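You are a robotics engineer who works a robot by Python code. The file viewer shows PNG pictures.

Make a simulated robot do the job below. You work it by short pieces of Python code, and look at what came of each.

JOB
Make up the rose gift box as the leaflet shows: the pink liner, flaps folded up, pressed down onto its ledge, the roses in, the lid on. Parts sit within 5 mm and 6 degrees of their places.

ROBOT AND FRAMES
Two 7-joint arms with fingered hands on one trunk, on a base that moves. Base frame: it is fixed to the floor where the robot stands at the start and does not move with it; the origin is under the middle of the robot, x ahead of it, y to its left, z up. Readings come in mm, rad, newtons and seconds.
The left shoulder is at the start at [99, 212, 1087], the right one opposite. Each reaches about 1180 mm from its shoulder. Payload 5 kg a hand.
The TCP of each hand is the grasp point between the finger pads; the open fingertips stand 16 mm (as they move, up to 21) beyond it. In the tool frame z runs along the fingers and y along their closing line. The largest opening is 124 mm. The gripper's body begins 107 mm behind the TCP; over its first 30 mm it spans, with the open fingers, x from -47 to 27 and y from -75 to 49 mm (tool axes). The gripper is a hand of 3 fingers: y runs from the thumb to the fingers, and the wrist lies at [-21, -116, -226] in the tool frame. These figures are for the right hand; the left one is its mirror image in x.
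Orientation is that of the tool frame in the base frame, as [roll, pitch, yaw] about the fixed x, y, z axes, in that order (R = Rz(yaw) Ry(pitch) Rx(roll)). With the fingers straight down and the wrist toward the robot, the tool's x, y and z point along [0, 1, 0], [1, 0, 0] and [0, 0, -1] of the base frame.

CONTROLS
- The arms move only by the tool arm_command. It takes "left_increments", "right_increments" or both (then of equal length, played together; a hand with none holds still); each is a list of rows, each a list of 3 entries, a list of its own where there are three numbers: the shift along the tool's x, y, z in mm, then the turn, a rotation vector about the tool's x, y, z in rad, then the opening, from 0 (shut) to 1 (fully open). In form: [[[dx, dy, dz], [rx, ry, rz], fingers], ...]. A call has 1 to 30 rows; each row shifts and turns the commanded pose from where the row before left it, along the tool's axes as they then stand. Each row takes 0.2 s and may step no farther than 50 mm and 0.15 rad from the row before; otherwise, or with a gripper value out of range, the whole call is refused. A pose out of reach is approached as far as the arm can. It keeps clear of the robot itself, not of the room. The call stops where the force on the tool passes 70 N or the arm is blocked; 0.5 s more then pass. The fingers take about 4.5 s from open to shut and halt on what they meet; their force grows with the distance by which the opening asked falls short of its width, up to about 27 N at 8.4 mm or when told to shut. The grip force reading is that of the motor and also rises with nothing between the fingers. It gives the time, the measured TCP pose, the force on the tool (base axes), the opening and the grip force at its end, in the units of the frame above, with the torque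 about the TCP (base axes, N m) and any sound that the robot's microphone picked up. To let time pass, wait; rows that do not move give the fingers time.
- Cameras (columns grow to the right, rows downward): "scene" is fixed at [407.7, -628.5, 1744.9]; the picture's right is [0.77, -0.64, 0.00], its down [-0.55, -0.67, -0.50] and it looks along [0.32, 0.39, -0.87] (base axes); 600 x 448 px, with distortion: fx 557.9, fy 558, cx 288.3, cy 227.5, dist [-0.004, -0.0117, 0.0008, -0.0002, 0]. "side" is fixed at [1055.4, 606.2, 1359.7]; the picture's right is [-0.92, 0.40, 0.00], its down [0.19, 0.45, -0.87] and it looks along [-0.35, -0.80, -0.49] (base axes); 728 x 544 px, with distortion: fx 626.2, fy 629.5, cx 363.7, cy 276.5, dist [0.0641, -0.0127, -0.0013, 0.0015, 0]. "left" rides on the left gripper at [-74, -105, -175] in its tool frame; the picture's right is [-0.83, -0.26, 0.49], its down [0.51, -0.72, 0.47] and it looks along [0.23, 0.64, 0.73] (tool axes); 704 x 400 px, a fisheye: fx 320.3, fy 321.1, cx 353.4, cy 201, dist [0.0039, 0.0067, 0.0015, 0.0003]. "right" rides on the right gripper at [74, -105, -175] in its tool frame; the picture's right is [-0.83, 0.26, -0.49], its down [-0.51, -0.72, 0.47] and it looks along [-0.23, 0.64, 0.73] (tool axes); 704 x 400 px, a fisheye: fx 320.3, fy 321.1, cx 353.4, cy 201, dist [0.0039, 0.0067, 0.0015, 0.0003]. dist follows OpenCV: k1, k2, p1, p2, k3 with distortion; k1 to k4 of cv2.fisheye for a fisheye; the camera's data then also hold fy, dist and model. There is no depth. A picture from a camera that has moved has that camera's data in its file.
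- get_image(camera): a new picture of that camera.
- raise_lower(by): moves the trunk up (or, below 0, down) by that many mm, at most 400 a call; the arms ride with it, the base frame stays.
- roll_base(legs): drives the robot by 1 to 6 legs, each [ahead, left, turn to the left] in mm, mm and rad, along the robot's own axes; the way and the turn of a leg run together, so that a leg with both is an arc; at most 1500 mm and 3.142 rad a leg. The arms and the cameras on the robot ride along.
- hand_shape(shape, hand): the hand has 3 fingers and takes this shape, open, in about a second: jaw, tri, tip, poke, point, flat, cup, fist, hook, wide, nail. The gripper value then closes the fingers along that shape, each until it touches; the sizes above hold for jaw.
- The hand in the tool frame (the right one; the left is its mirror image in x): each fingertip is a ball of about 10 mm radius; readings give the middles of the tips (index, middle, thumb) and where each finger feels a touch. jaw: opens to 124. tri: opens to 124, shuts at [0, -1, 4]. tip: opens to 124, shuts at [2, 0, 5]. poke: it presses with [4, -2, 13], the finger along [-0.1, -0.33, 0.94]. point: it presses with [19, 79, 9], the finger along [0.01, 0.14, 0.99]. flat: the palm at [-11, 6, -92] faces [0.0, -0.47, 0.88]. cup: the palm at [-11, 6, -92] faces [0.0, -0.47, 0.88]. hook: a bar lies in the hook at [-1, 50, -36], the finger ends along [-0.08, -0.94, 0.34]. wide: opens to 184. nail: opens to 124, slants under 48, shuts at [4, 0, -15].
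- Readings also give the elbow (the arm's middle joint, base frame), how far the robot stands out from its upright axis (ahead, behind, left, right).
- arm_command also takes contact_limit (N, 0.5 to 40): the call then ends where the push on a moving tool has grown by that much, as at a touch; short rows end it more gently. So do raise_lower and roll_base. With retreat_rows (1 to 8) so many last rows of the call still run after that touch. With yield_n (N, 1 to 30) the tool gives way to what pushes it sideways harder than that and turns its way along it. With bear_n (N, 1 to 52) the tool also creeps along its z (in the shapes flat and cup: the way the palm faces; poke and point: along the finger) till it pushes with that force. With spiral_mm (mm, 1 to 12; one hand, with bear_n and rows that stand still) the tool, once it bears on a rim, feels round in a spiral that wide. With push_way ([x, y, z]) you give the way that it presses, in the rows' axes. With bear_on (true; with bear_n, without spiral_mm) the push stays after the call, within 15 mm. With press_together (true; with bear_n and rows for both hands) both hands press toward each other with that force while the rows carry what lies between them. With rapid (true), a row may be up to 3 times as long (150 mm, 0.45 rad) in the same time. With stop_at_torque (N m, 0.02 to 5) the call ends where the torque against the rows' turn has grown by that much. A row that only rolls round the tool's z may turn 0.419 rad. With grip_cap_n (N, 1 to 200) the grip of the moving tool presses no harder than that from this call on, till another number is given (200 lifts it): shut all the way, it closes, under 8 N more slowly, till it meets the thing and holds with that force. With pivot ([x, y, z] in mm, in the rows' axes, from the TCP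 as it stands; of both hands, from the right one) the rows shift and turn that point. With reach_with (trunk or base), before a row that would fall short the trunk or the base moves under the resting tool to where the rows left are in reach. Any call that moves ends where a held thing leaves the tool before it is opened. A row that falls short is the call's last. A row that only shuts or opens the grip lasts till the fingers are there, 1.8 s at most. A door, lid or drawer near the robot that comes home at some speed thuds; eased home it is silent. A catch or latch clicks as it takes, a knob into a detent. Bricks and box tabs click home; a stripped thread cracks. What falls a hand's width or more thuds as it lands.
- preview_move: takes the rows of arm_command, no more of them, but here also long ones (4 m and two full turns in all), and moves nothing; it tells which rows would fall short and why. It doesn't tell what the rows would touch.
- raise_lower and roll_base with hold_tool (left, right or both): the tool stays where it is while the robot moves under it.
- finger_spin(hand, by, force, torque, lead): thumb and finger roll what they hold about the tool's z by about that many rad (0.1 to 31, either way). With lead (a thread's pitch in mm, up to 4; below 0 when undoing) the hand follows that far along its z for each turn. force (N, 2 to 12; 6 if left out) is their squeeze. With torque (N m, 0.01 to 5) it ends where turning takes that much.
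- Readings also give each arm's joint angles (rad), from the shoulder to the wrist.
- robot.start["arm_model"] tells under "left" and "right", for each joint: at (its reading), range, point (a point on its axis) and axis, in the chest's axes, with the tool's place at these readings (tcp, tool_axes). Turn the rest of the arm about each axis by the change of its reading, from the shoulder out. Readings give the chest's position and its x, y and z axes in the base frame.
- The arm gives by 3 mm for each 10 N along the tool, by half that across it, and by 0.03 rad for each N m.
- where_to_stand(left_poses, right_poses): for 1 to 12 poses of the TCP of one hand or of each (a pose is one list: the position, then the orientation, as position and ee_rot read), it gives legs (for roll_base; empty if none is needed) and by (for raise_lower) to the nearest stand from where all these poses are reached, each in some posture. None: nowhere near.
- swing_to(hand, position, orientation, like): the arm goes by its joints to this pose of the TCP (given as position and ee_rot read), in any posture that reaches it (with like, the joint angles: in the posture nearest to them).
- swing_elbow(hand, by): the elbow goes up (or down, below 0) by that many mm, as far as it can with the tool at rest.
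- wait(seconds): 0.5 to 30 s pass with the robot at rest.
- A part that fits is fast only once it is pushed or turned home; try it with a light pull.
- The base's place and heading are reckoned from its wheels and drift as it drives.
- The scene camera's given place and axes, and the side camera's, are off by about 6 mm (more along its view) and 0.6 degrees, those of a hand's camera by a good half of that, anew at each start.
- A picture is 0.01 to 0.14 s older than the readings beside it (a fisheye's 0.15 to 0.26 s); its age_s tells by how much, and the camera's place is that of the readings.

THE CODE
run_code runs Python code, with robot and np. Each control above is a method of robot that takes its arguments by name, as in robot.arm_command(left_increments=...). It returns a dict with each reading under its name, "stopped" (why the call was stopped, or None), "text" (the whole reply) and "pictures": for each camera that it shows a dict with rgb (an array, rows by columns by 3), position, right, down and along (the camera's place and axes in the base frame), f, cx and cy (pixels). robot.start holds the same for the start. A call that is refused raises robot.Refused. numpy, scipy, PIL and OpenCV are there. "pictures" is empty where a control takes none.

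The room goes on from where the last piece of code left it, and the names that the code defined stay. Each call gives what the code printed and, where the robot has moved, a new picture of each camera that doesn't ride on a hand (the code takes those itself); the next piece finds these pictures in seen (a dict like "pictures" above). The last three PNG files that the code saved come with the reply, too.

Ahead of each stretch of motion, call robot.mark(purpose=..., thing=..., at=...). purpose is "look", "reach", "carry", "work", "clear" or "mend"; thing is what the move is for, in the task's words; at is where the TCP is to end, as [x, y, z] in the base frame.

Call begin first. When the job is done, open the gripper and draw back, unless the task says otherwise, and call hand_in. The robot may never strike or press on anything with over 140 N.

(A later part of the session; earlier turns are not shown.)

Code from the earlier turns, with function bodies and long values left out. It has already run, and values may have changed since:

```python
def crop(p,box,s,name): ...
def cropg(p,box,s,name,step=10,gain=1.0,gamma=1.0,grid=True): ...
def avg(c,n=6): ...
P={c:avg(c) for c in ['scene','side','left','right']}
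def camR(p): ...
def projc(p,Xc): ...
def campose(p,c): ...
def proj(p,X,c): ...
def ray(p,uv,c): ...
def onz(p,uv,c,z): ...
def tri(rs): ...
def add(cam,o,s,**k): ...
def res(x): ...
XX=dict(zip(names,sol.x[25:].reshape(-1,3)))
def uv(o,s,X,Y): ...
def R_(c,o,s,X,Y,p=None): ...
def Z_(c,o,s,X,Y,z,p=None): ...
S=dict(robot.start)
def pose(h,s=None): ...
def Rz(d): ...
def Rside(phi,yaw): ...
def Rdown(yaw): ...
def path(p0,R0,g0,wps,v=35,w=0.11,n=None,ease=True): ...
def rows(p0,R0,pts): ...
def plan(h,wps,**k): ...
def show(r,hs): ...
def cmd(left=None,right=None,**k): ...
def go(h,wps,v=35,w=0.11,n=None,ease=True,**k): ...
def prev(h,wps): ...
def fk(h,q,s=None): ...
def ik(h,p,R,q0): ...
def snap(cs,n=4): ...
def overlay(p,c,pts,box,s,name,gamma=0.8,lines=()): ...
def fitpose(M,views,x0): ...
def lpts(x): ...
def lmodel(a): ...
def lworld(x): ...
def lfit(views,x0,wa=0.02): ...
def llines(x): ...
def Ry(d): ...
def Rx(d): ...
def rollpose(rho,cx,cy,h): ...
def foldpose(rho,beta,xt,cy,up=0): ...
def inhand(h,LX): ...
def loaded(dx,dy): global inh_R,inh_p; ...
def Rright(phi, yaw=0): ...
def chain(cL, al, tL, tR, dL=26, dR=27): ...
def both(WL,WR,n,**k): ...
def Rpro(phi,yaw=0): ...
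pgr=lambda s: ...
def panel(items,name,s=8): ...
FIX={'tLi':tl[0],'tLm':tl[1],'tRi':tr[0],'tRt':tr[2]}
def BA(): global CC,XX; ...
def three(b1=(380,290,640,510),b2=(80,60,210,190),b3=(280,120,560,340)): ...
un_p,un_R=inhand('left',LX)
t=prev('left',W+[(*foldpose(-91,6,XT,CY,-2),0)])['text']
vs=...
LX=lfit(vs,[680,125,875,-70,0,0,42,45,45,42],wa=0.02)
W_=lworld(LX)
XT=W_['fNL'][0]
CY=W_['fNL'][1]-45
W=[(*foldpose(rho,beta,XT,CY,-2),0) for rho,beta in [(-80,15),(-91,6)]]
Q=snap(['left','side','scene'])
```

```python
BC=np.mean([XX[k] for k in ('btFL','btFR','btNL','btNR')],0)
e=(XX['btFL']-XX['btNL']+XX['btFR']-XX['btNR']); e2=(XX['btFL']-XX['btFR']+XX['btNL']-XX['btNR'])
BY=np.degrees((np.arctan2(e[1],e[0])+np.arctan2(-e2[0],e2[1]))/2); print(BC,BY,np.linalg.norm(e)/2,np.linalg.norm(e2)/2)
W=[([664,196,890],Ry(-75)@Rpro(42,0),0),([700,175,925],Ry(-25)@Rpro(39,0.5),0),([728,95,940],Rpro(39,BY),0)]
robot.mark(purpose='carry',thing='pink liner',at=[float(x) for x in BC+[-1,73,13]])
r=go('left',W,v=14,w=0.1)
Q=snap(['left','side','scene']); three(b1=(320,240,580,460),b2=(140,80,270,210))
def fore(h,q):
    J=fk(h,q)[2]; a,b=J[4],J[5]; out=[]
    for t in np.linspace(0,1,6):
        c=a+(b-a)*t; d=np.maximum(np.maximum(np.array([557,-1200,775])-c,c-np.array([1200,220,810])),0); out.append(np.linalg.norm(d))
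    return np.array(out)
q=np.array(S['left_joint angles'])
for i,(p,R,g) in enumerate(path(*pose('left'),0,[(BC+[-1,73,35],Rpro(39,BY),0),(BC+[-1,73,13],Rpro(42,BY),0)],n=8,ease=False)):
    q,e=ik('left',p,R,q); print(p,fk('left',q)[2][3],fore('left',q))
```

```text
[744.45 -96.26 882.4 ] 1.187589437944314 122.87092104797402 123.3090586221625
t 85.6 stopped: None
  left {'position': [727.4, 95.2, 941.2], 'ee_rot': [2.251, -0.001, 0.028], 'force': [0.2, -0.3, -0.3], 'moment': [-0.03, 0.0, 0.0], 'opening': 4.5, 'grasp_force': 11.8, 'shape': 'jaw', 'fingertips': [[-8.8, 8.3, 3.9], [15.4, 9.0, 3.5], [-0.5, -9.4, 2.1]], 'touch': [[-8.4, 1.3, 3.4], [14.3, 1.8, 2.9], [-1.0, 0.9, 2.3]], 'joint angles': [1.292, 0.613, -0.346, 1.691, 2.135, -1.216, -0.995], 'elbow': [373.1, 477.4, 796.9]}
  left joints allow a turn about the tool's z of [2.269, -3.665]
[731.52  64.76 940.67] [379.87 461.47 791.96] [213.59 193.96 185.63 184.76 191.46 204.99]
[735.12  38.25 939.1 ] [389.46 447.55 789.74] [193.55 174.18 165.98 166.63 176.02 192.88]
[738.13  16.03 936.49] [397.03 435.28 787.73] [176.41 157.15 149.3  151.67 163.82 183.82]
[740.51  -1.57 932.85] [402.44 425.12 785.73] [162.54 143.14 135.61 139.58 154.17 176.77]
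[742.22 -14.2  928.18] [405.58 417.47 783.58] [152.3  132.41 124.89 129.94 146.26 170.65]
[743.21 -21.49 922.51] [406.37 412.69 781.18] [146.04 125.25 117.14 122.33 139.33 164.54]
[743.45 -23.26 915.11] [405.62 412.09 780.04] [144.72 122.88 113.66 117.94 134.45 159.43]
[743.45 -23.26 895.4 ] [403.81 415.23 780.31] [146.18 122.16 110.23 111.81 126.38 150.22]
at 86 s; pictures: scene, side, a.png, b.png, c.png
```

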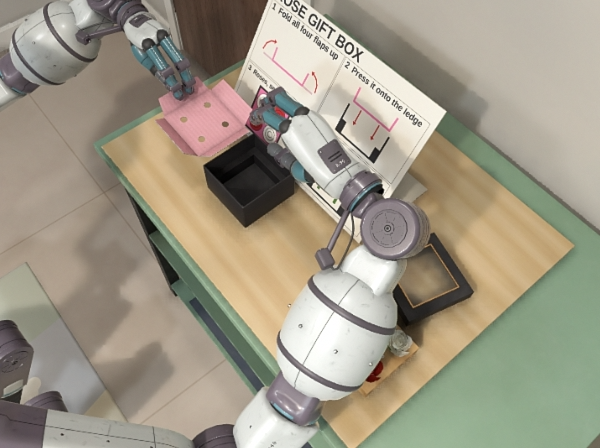

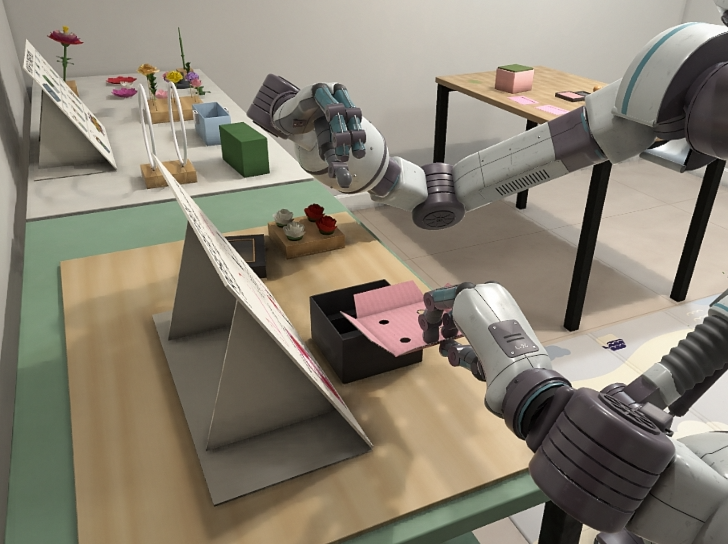

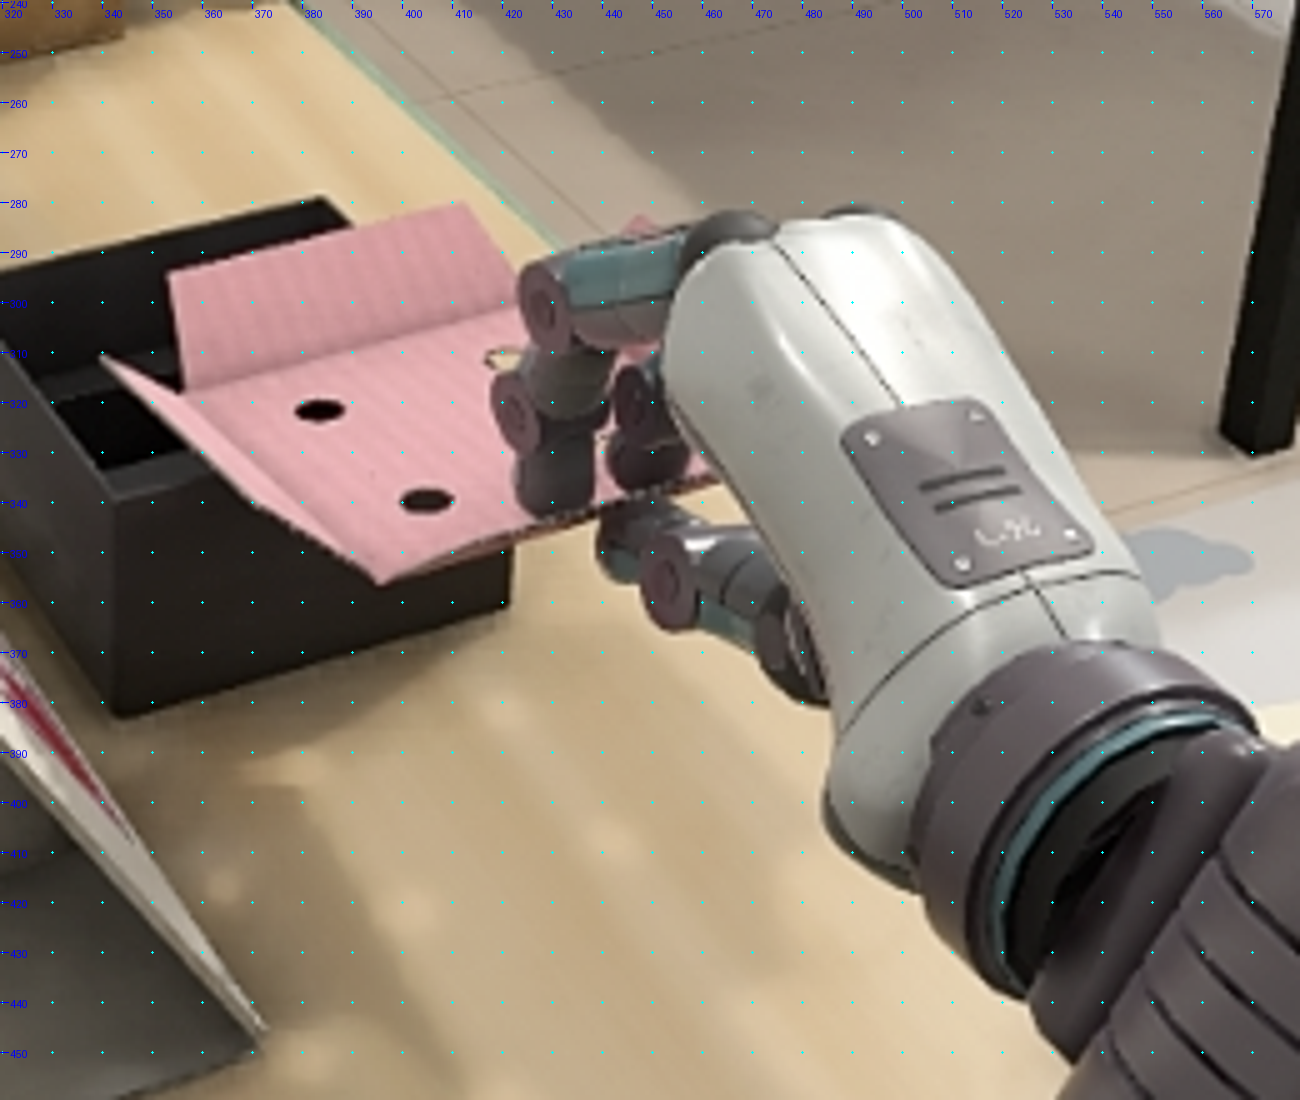

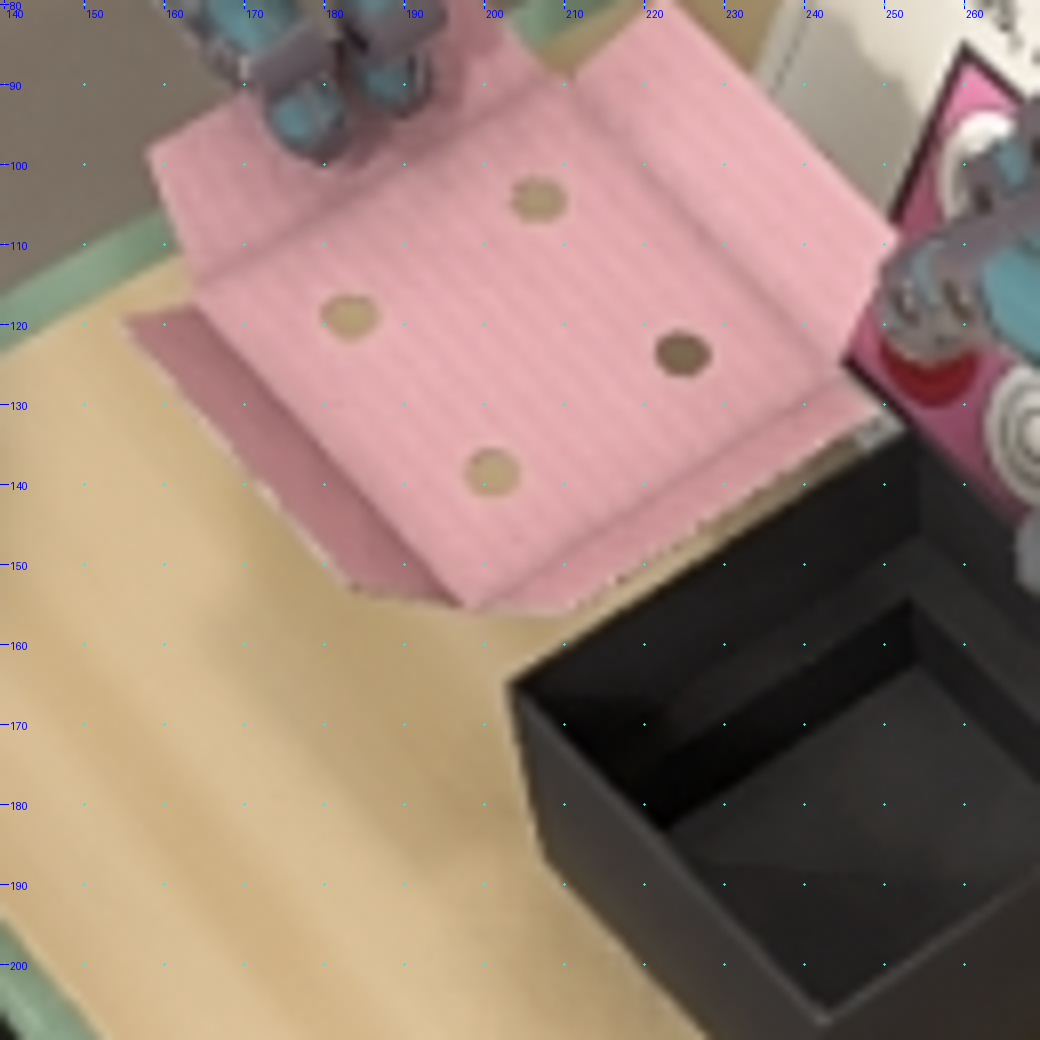

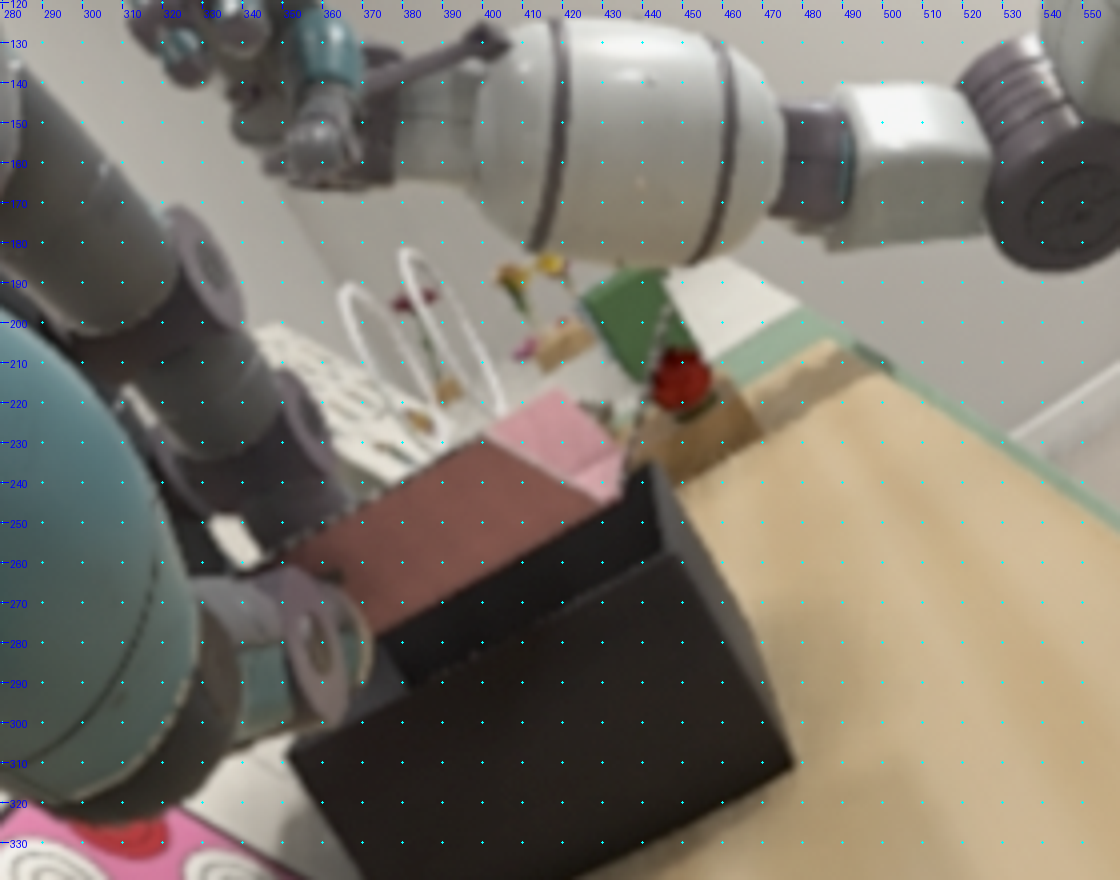

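```python
vs=[('side',Q['side'],(320,240),5,dict(fRF=(166,271),fRN=(466,200),fFR=(97,355),fNR=(638,213),cFL=(381,584),hFR=(319,409),hFL=(427,500))),
('scene',Q['scene'],(140,80),8,dict(hFL=(539,199),hFR=(682,354),hNR=(492,472),hNL=(350,316),fLN=(143,150),fNL=(119,318),fNR=(347,592),fRN=(571,614),fRF=(880,404))),
('left',Q['left'],(280,120),4,dict(fRN=(560,387),fNL=(668,280),fLN=(480,436)))]
LX=lfit(vs,[728,22,922,0,5,1,42,45,33,42],wa=0.02)
inh_p,inh_R=inhand('left',LX)
def lpose(c,pitch=0):
    RL=Rz(BY)@Rx(pitch); return np.array(c)+RL@inh_p,RL@inh_R
W=[(*lpose(BC+[0,12,27],3),0),(*lpose(BC+[0,0,11],3),0)]
print(W[-1][0])
q=np.array(S['left_joint angles'])
for i,(p,R,g) in enumerate(path(*pose('left'),0,W,n=8,ease=False)): q,e=ik('left',p,R,q)
print(fore('left',q))
r=go('left',W,v=14,w=0.1)
print(fore('left',np.array(S['left_joint angles'])))
Q=snap(['left','side','scene']); three(b1=(280,240,500,410),b2=(185,105,315,235))
```

```text
liner xyz, roll(y) pitch(x) yaw, F N L R [730.51  22.33 919.86   0.55   7.77   2.02  41.43  41.36  28.56  41.65] rms 0.6909009783825674
tcp in liner [-0.65 75.15 11.28] [array([-9.07, 71.63, 10.53]), array([13.63, 71.64, 11.48]), array([-1.66, 72.72, 10.84])]
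[742.26 -21.83 908.6 ]
[138.71 111.52  96.81  95.41 107.84 130.2 ]
t 88.5 stopped: None
  left {'position': [743.5, -22.7, 907.9], 'ee_rot': [2.172, -0.009, 0.011], 'force': [0.5, -0.5, 0.0], 'moment': [-0.01, -0.02, 0.02], 'opening': 4.5, 'grasp_force': 12.1, 'shape': 'jaw', 'fingertips': [[-8.8, 8.3, 3.9], [15.4, 9.0, 3.5], [-0.5, -9.4, 2.1]], 'touch': [[-9.2, 0.9, 2.9], [14.4, 0.2, 3.3], [-1.0, 0.1, 2.8]], 'joint angles': [1.288, 0.431, -0.436, 1.644, 2.047, -1.112, -1.058], 'elbow': [391.4, 396.5, 759.4]}
  left joints allow a turn about the tool's z of [2.269, -3.491]
[135.52 108.87  94.64  94.14 107.56 130.68]
at 89 s; pictures: scene, side, a.png, b.png, c.png
```

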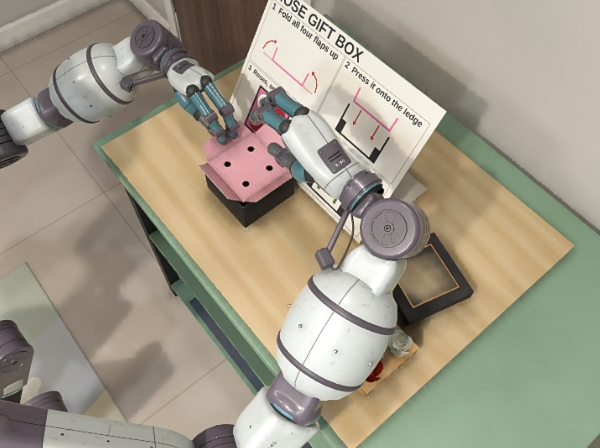

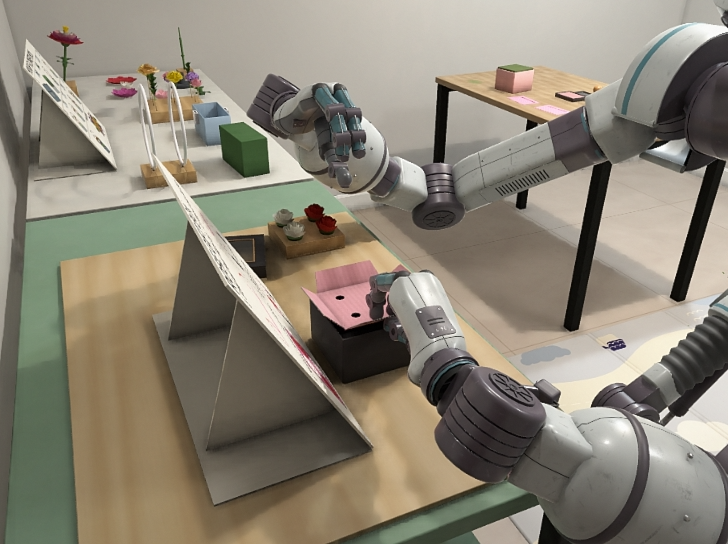

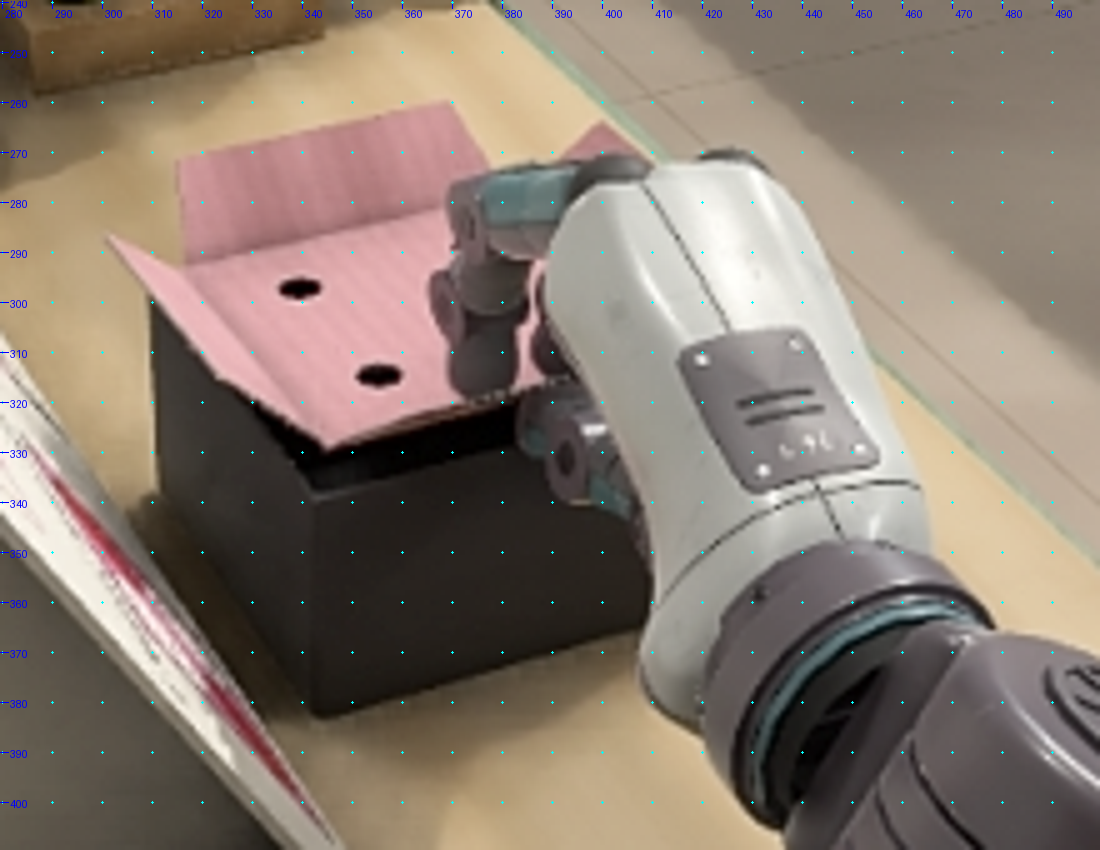

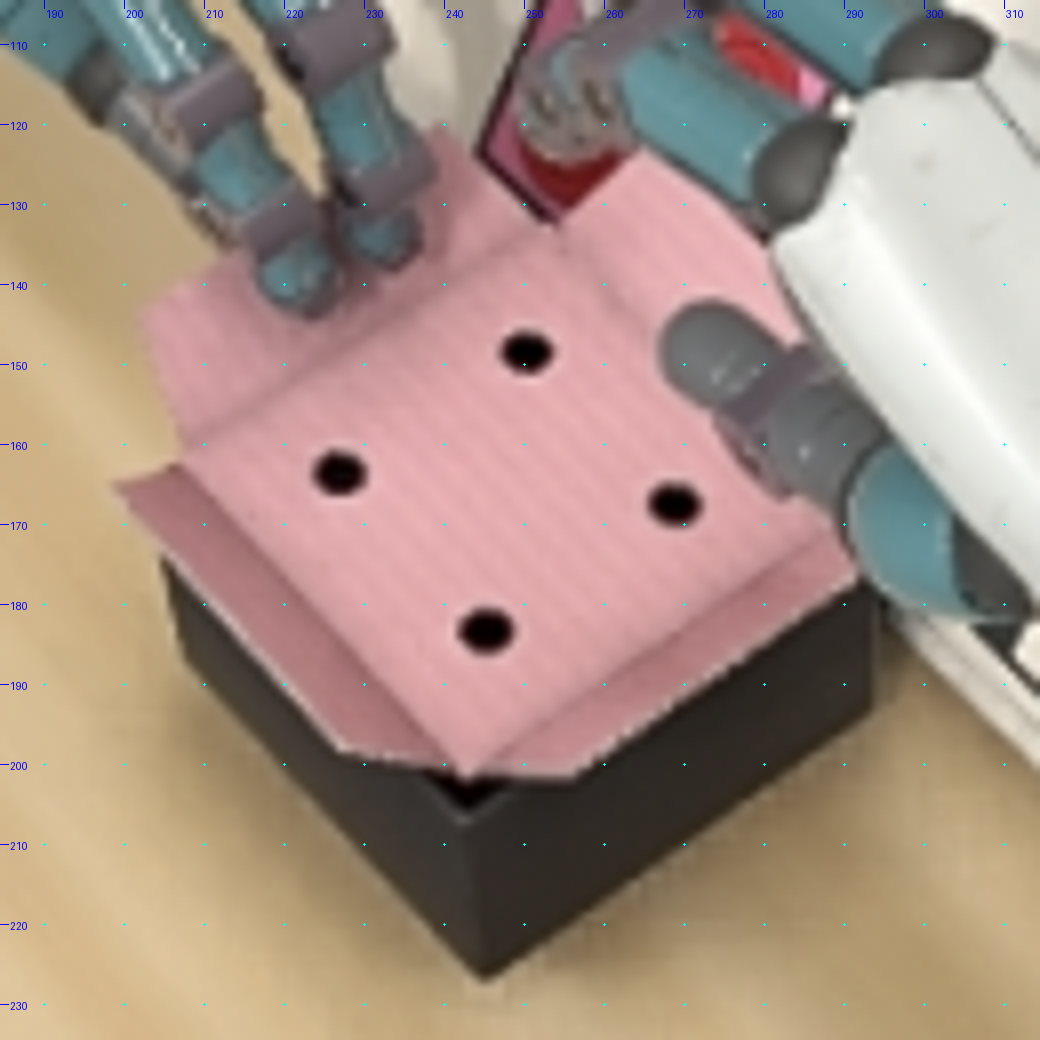

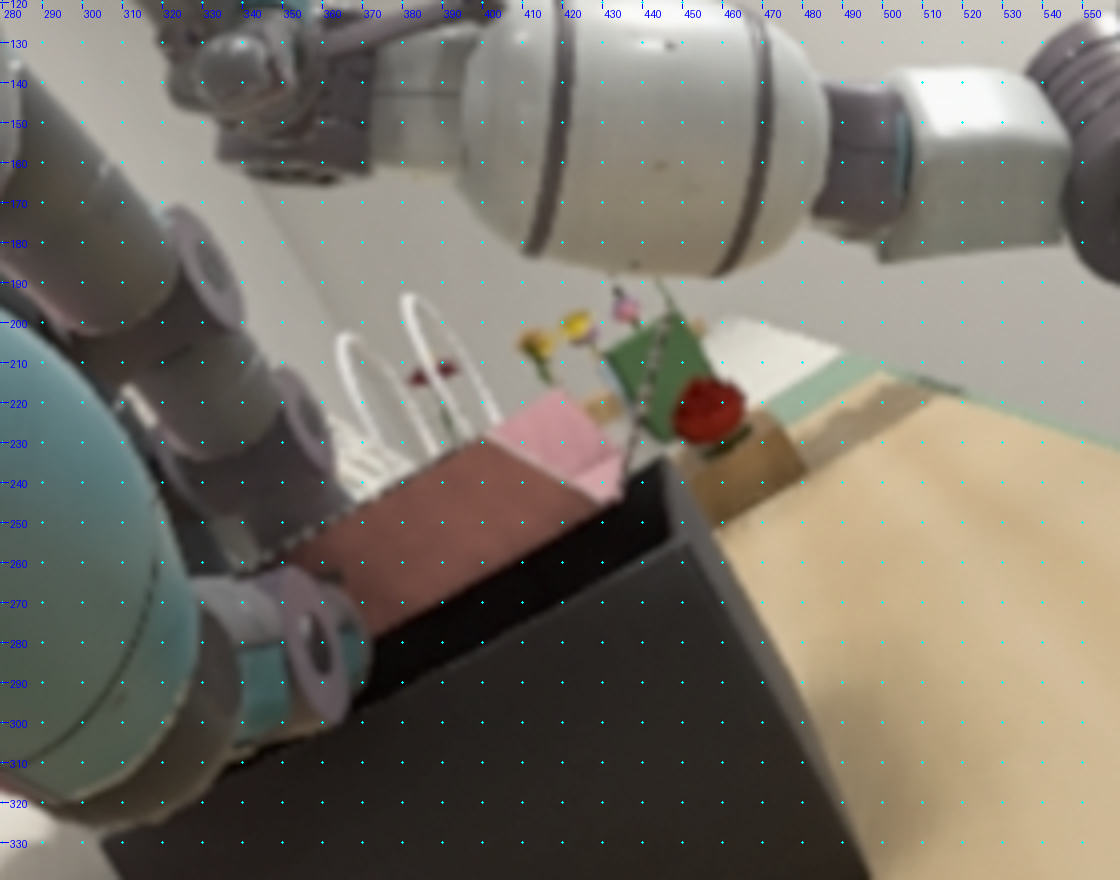

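```python
vs=[('side',Q['side'],(280,240),5,dict(fRF=(176,161),fRN=(451,98),fFR=(106,233),fNR=(604,120),fFL=(216,377),cFL=(328,451),hFR=(299,288),hFL=(379,375))),
('scene',Q['scene'],(185,105),8,dict(hFL=(527,353),hFR=(675,505),hNR=(486,631),hNL=(340,474),fLN=(135,312),fNL=(109,482),fNR=(338,751),fRN=(574,778),fLF=(441,122)))]
LX=lfit(vs,[744,-96,893,0,3,1,42,42,29,42],wa=0.02)
print('offset',LX[:3]-BC,'box check',Z_('side',(280,240),5,317,498,882.4),XX['btFL'],Z_('scene',(185,105),8,464,824,882.4),XX['btNR'])
W_=lworld(LX); c0=(W_['cFL']+W_['cNL'])/2; c1=BC+Rz(BY)@np.array([0,55,-2.5])
p,R=pose('left'); dR=Rz(BY-LX[5])@Rx(7)@Ry(-LX[3])
t=c1+dR@(p-c0); print(t)
mid=(p+t)/2+np.array([*(c1-c0)[:2]*0.4,0])
r=go('left',[(mid,Rz(BY-LX[5])@Rx(0.5)@Ry(-LX[3])@R,0),(t,dR@R,0)],v=3,w=0.035)
Q=snap(['left','side','scene']); three(b1=(280,240,500,410),b2=(185,105,315,235))
```

```text
liner xyz, roll(y) pitch(x) yaw, F N L R [744.47 -96.05 891.33   0.38   2.28   0.75  41.86  42.2   33.72  39.  ] rms 0.30172951732866815
offset [0.02 0.21 8.92] box check [804.23 -34.05 882.4 ] [804.9  -33.29 883.04] [ 684.33 -159.26  882.4 ] [ 684.37 -159.36  882.72]
[742.84 -24.77 896.42]
t 90.3 stopped: None
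  left {'position': [741.9, -24.0, 897.2], 'ee_rot': [2.292, -0.018, 0.012], 'force': [-0.3, -0.5, 0.7], 'moment': [0.0, 0.0, 0.0], 'opening': 4.5, 'grasp_force': 12.6, 'shape': 'jaw', 'fingertips': [[-8.8, 8.3, 3.9], [15.4, 9.0, 3.5], [-0.5, -9.4, 2.1]], 'touch': [[-8.8, 0.7, 2.5], [14.3, 0.5, 3.2], [-1.4, 0.2, 3.3]], 'joint angles': [1.33, 0.464, -0.49, 1.663, 1.967, -1.121, -0.997], 'elbow': [405.6, 408.7, 775.4]}
  left joints allow a turn about the tool's z of [2.269, -3.491]
at 90 s; pictures: scene, side, a.png, b.png, c.png
```

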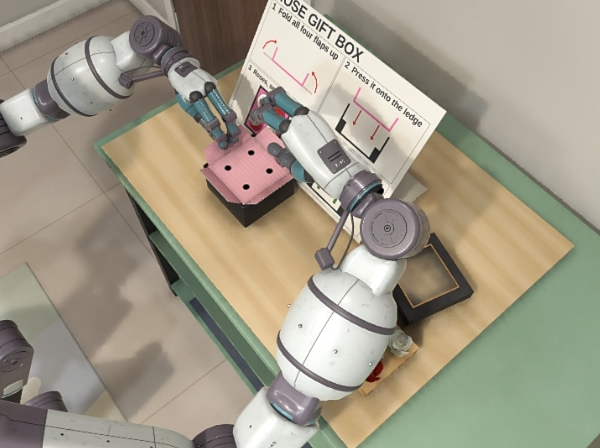

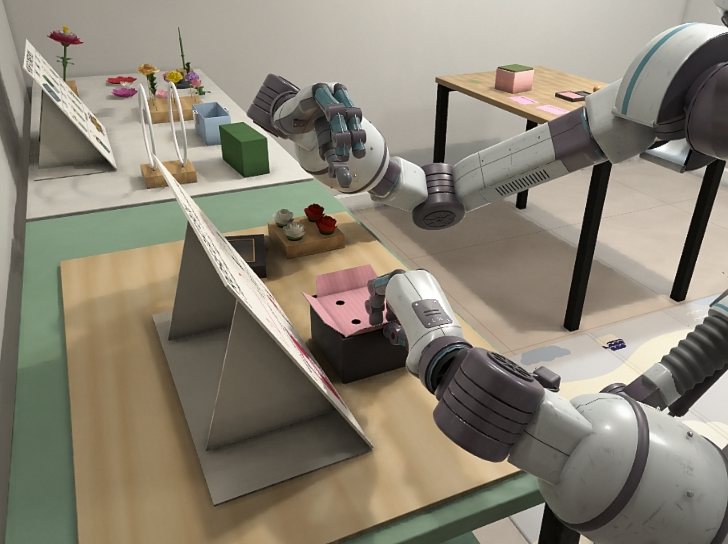

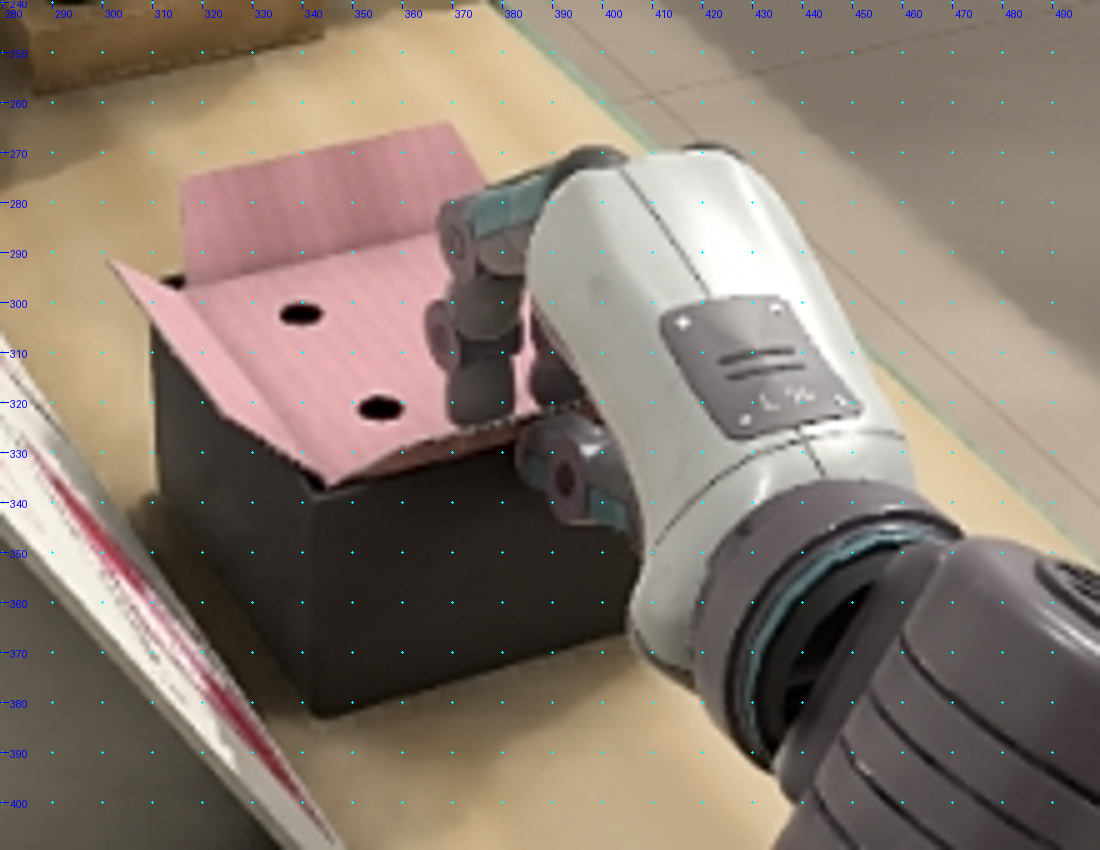

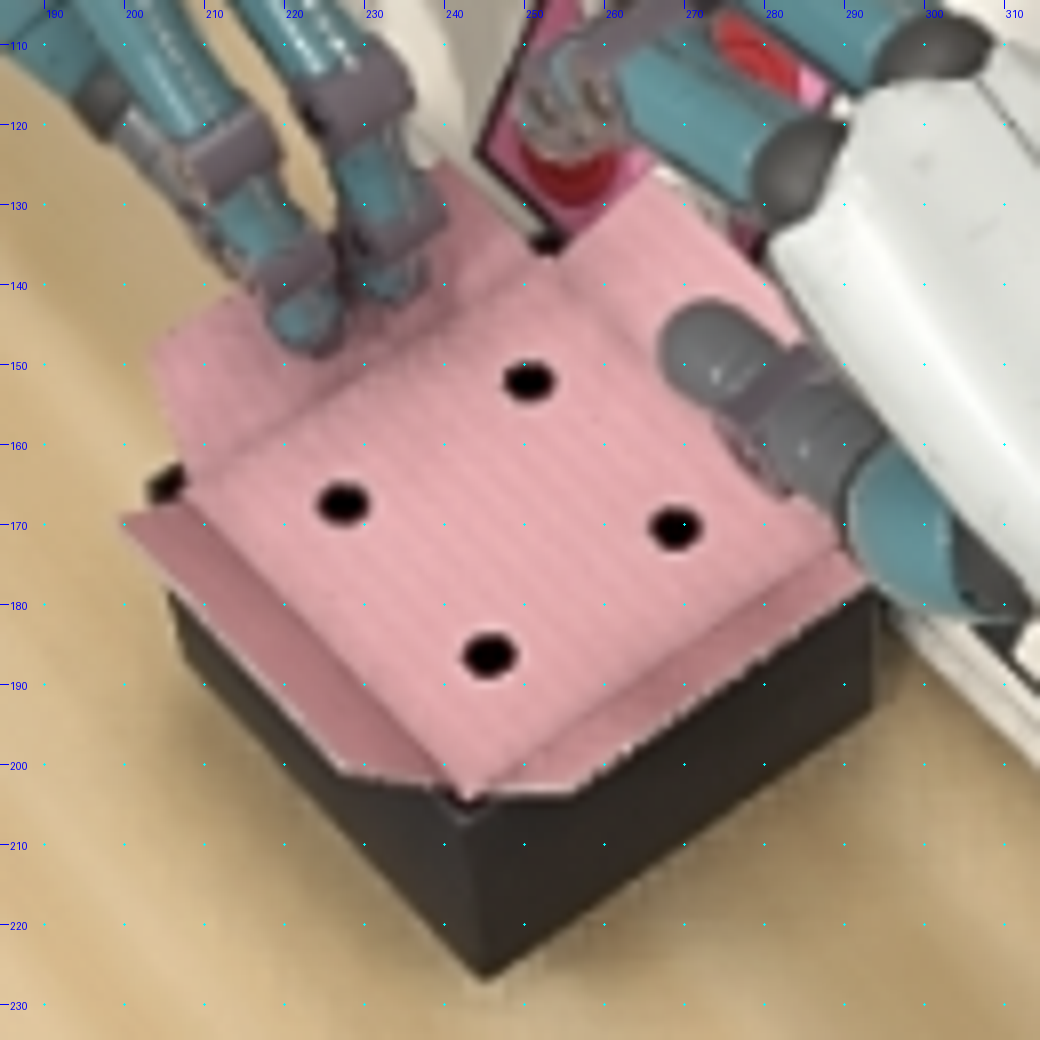

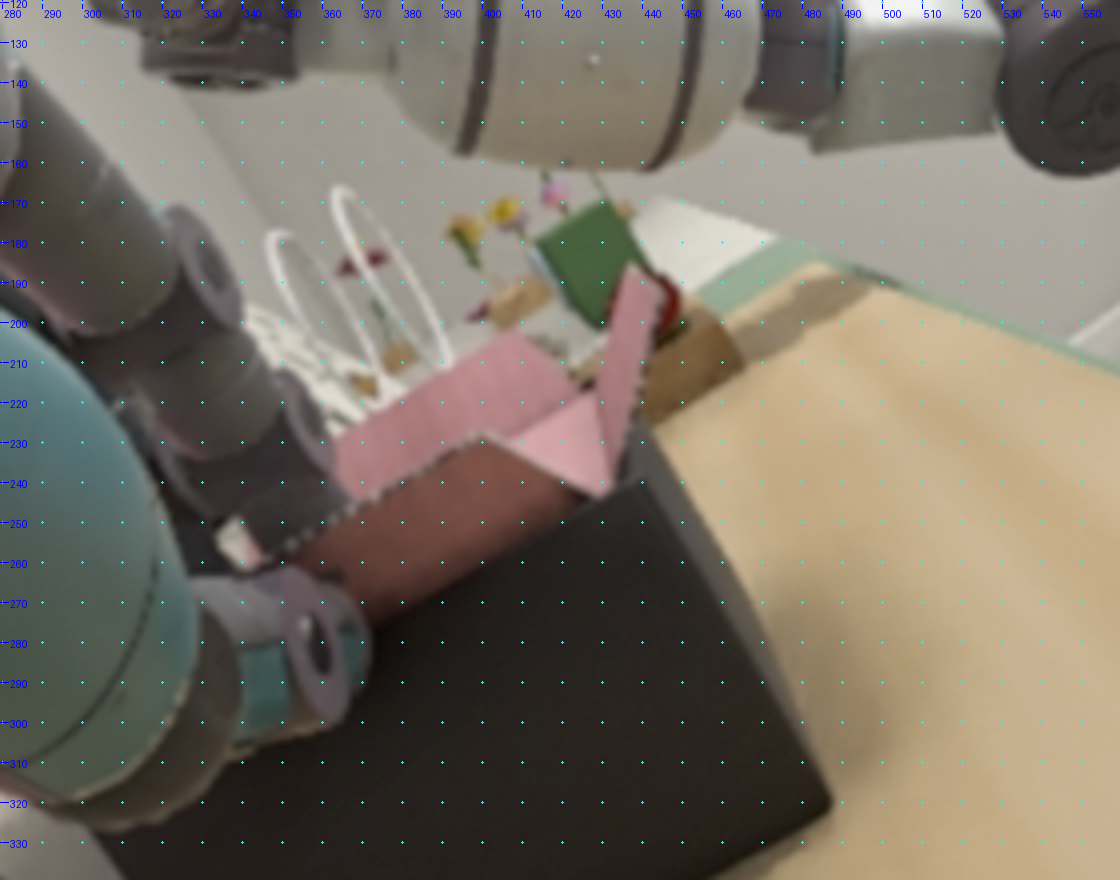

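```python
p,R=pose('left')
robot.mark(purpose='clear',thing='pink liner',at=[690,150,990])
r=go('left',[(p-R[:,2]*1,R,.16),(p-R[:,2]*34,R,.28)],n=10)
Rr=Rright(90,BY); pc=BC+Rr[:,0]*2
robot.mark(purpose='reach',thing='pink liner',at=[float(x) for x in pc+[0,0,13]])
r=both([([690,150,990],Rpro(50,0),.28)],[(pc+[-2,-14,85],Rright(80,BY),.3),(pc+[0,0,24],Rr,.3)],15)
Q=snap(['left','side','scene','right'])
cropg(Q['side'],(280,210,460,400),6,'a.png',gamma=0.8); cropg(Q['right'],(180,120,480,400),4,'b.png',gamma=0.8)
```

```text
t 93.3 stopped: None
  left {'position': [741.6, 3.2, 920.8], 'ee_rot': [2.291, -0.02, 0.015], 'force': [-0.1, -0.3, -0.4], 'moment': [0.02, -0.02, 0.01], 'opening': 33.8, 'grasp_force': 0.1, 'shape': 'jaw', 'fingertips': [[-9.7, 25.9, 5.4], [16.1, 26.8, 5.0], [0.0, -28.0, 2.7]], 'joint angles': [1.346, 0.506, -0.468, 1.677, 2.005, -1.14, -0.979], 'elbow': [403.4, 428.8, 786.0]}
  left joints allow a turn about the tool's z of [2.269, -3.491]
t 96.8 stopped: None
  left {'position': [690.6, 147.6, 988.4], 'ee_rot': [2.44, -0.005, 0.0], 'force': [0.5, -0.5, 0.0], 'moment': [0.03, -0.01, 0.0], 'opening': 34.2, 'grasp_force': 0.0, 'shape': 'jaw', 'fingertips': [[-9.7, 25.9, 5.4], [16.1, 26.8, 5.0], [0.0, -28.0, 2.7]], 'joint angles': [1.379, 0.754, -0.347, 1.778, 2.121, -1.319, -0.852], 'elbow': [369.3, 530.9, 851.5]}
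  right {'position': [742.0, -97.1, 905.2], 'ee_rot': [3.141, 0.005, -3.125], 'force': [-0.1, -1.5, -0.7], 'moment': [0.03, -0.01, -0.01], 'opening': 36.0, 'grasp_force': 0.0, 'shape': 'jaw', 'fingertips': [[7.9, 27.9, 4.9], [-16.6, 27.7, 5.5], [-0.1, -28.1, 4.0]], 'joint angles': [1.765, 0.654, -0.84, 1.681, 1.67, -1.541, -0.672], 'elbow': [468.5, -480.0, 944.2]}
  left joints allow a turn about the tool's z of [2.269, -3.665]
  right joints allow a turn about the tool's z of [3.491, -2.443]
at 97 s; pictures: scene, side, a.png, b.png
```

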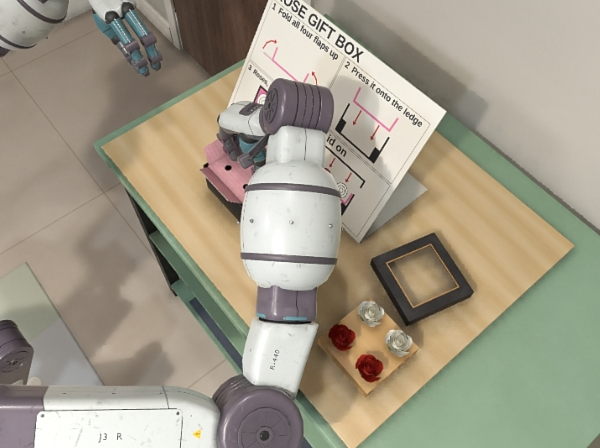

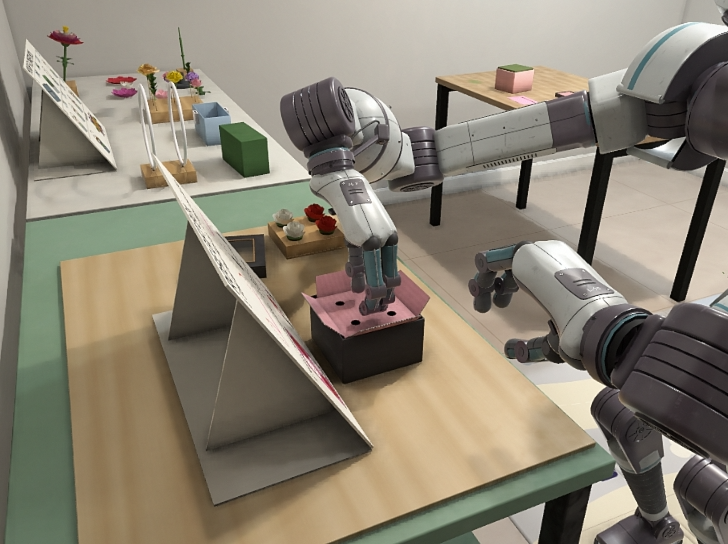

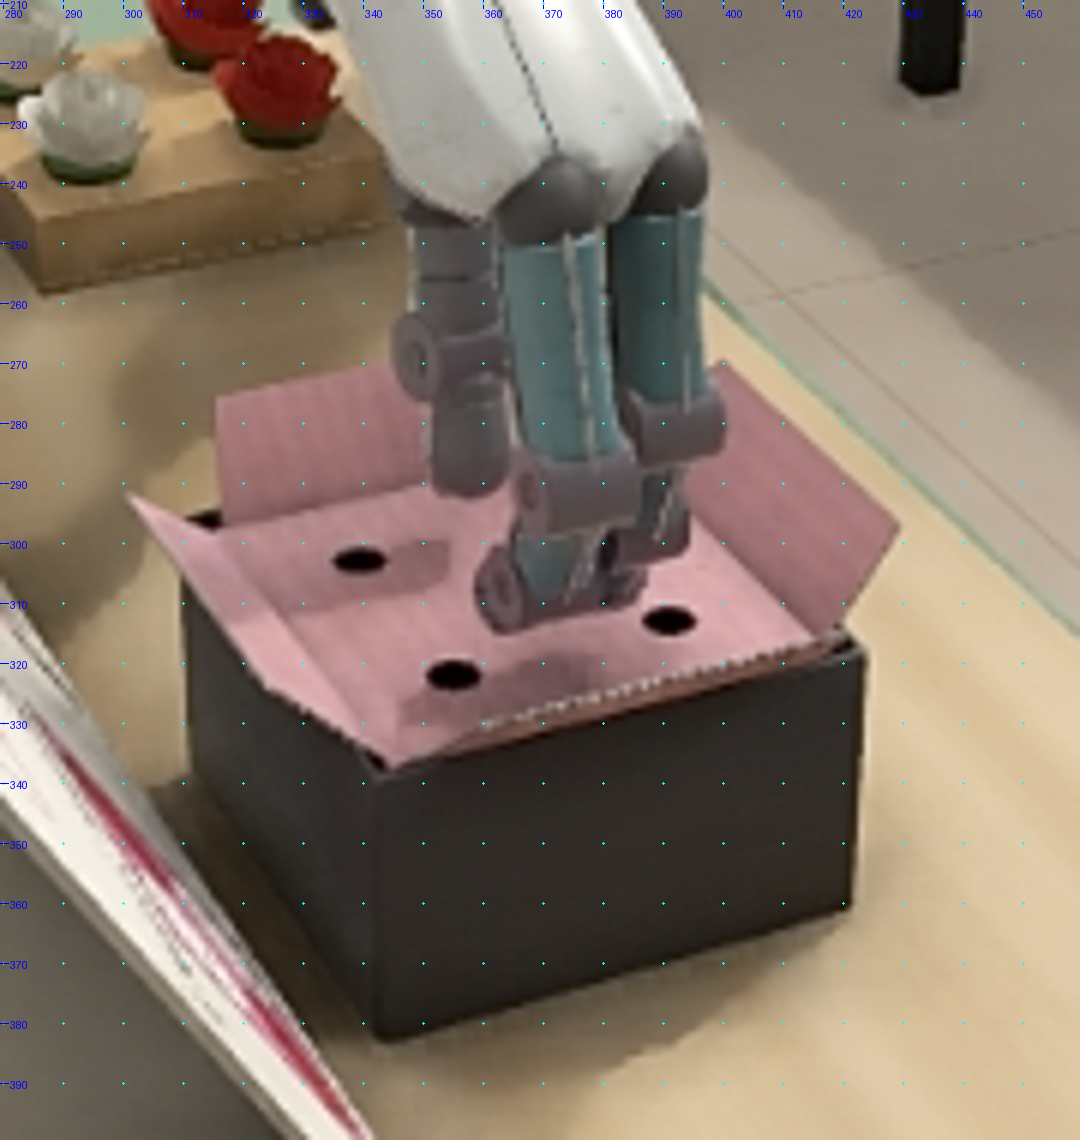

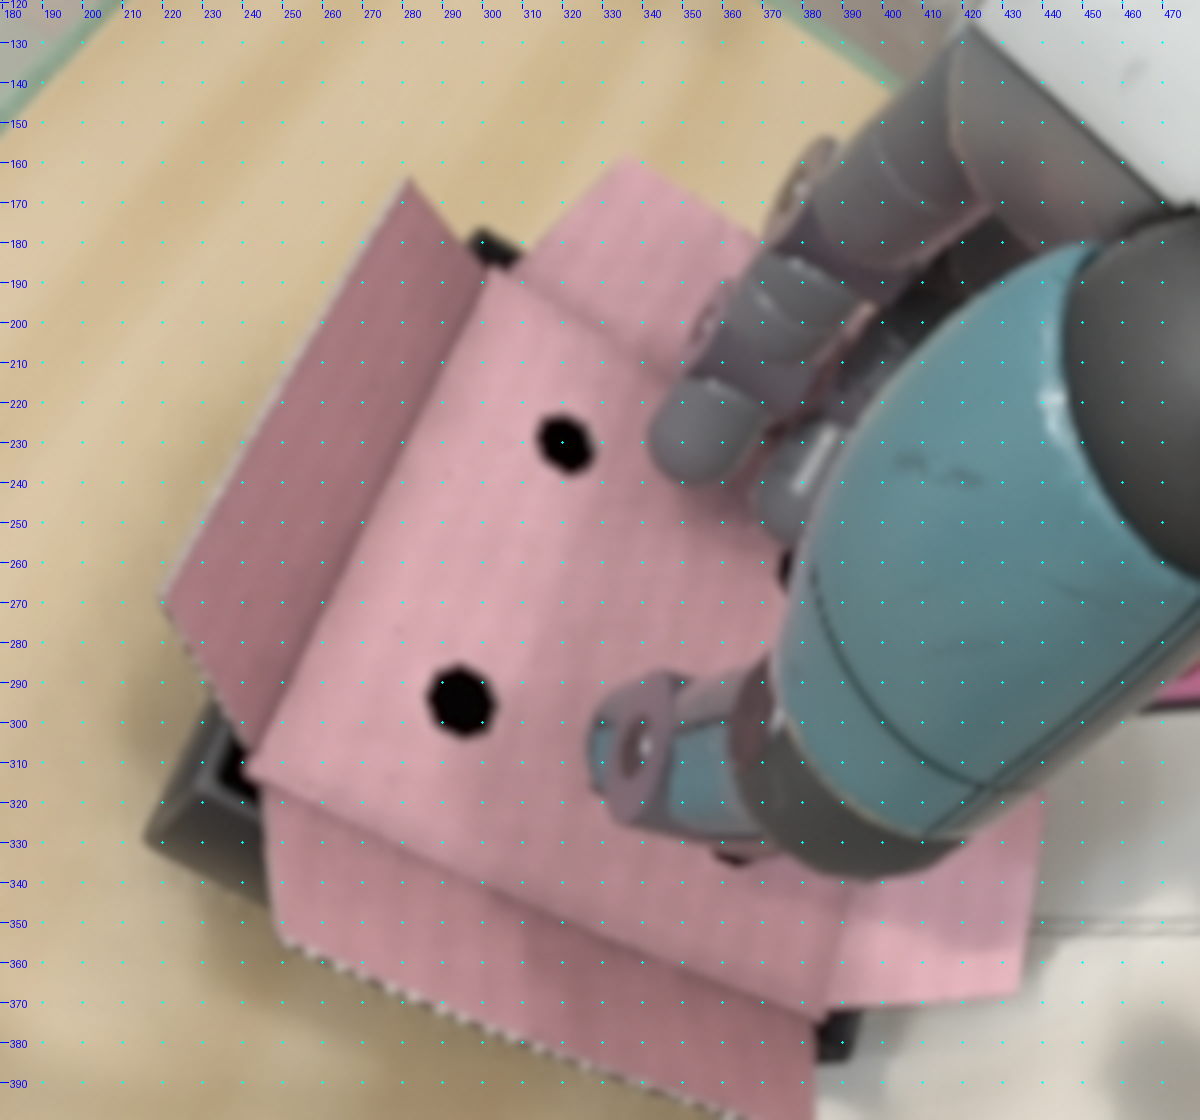

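```python
P['right2']=Q['right']
p,R=pose('right'); FIX['tRi2']=p+R@np.array(S['right_fingertips'][0]); FIX['tRt2']=p+R@np.array(S['right_fingertips'][2])
add('right2',(180,120),4,btNL=(481,226),btNR=(193,790),bbNR=(141,839),btFR=(849,1062),tRi2=(695,440),qNL3=(566,444),uNL3=(408,175),uNR3=(157,598),uFR3=(1018,995))
add('side',(280,210),6,qNL3=(669,621),uNL3=(902,524),uNR3=(722,358),uFR3=(124,491),tRt2=(470,458))
robot.mark(purpose='work',thing='pink liner',at=[float(x) for x in pc+[0,0,-30]])
r=go('right',[(pc+[0,0,-6],Rr,.3)],n=10,ease=False,contact_limit=22)
Q=snap(['left','side','scene','right'])
cropg(Q['side'],(280,210,460,400),6,'a.png',gamma=0.8); cropg(Q['right'],(180,120,480,400),4,'b.png',gamma=0.8)
```

```text
t 99.2 stopped: None
  right {'position': [743.3, -95.3, 879.3], 'ee_rot': [3.141, 0.003, -3.125], 'force': [0.1, -1.8, 4.5], 'moment': [0.02, 0.02, 0.01], 'opening': 36.5, 'grasp_force': 0.2, 'shape': 'jaw', 'fingertips': [[7.9, 27.9, 4.9], [-16.1, 27.4, 5.1], [-0.1, -28.1, 4.0]], 'touch': [[14.4, 28.7, 16.1], [-16.4, 60.5, -16.6], [4.8, -34.3, 16.5]], 'joint angles': [1.728, 0.654, -0.845, 1.682, 1.649, -1.517, -0.695], 'elbow': [462.0, -481.4, 931.0]}
  right joints allow a turn about the tool's z of [3.491, -2.443]
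at 99 s; pictures: scene, side, a.png, b.png
```

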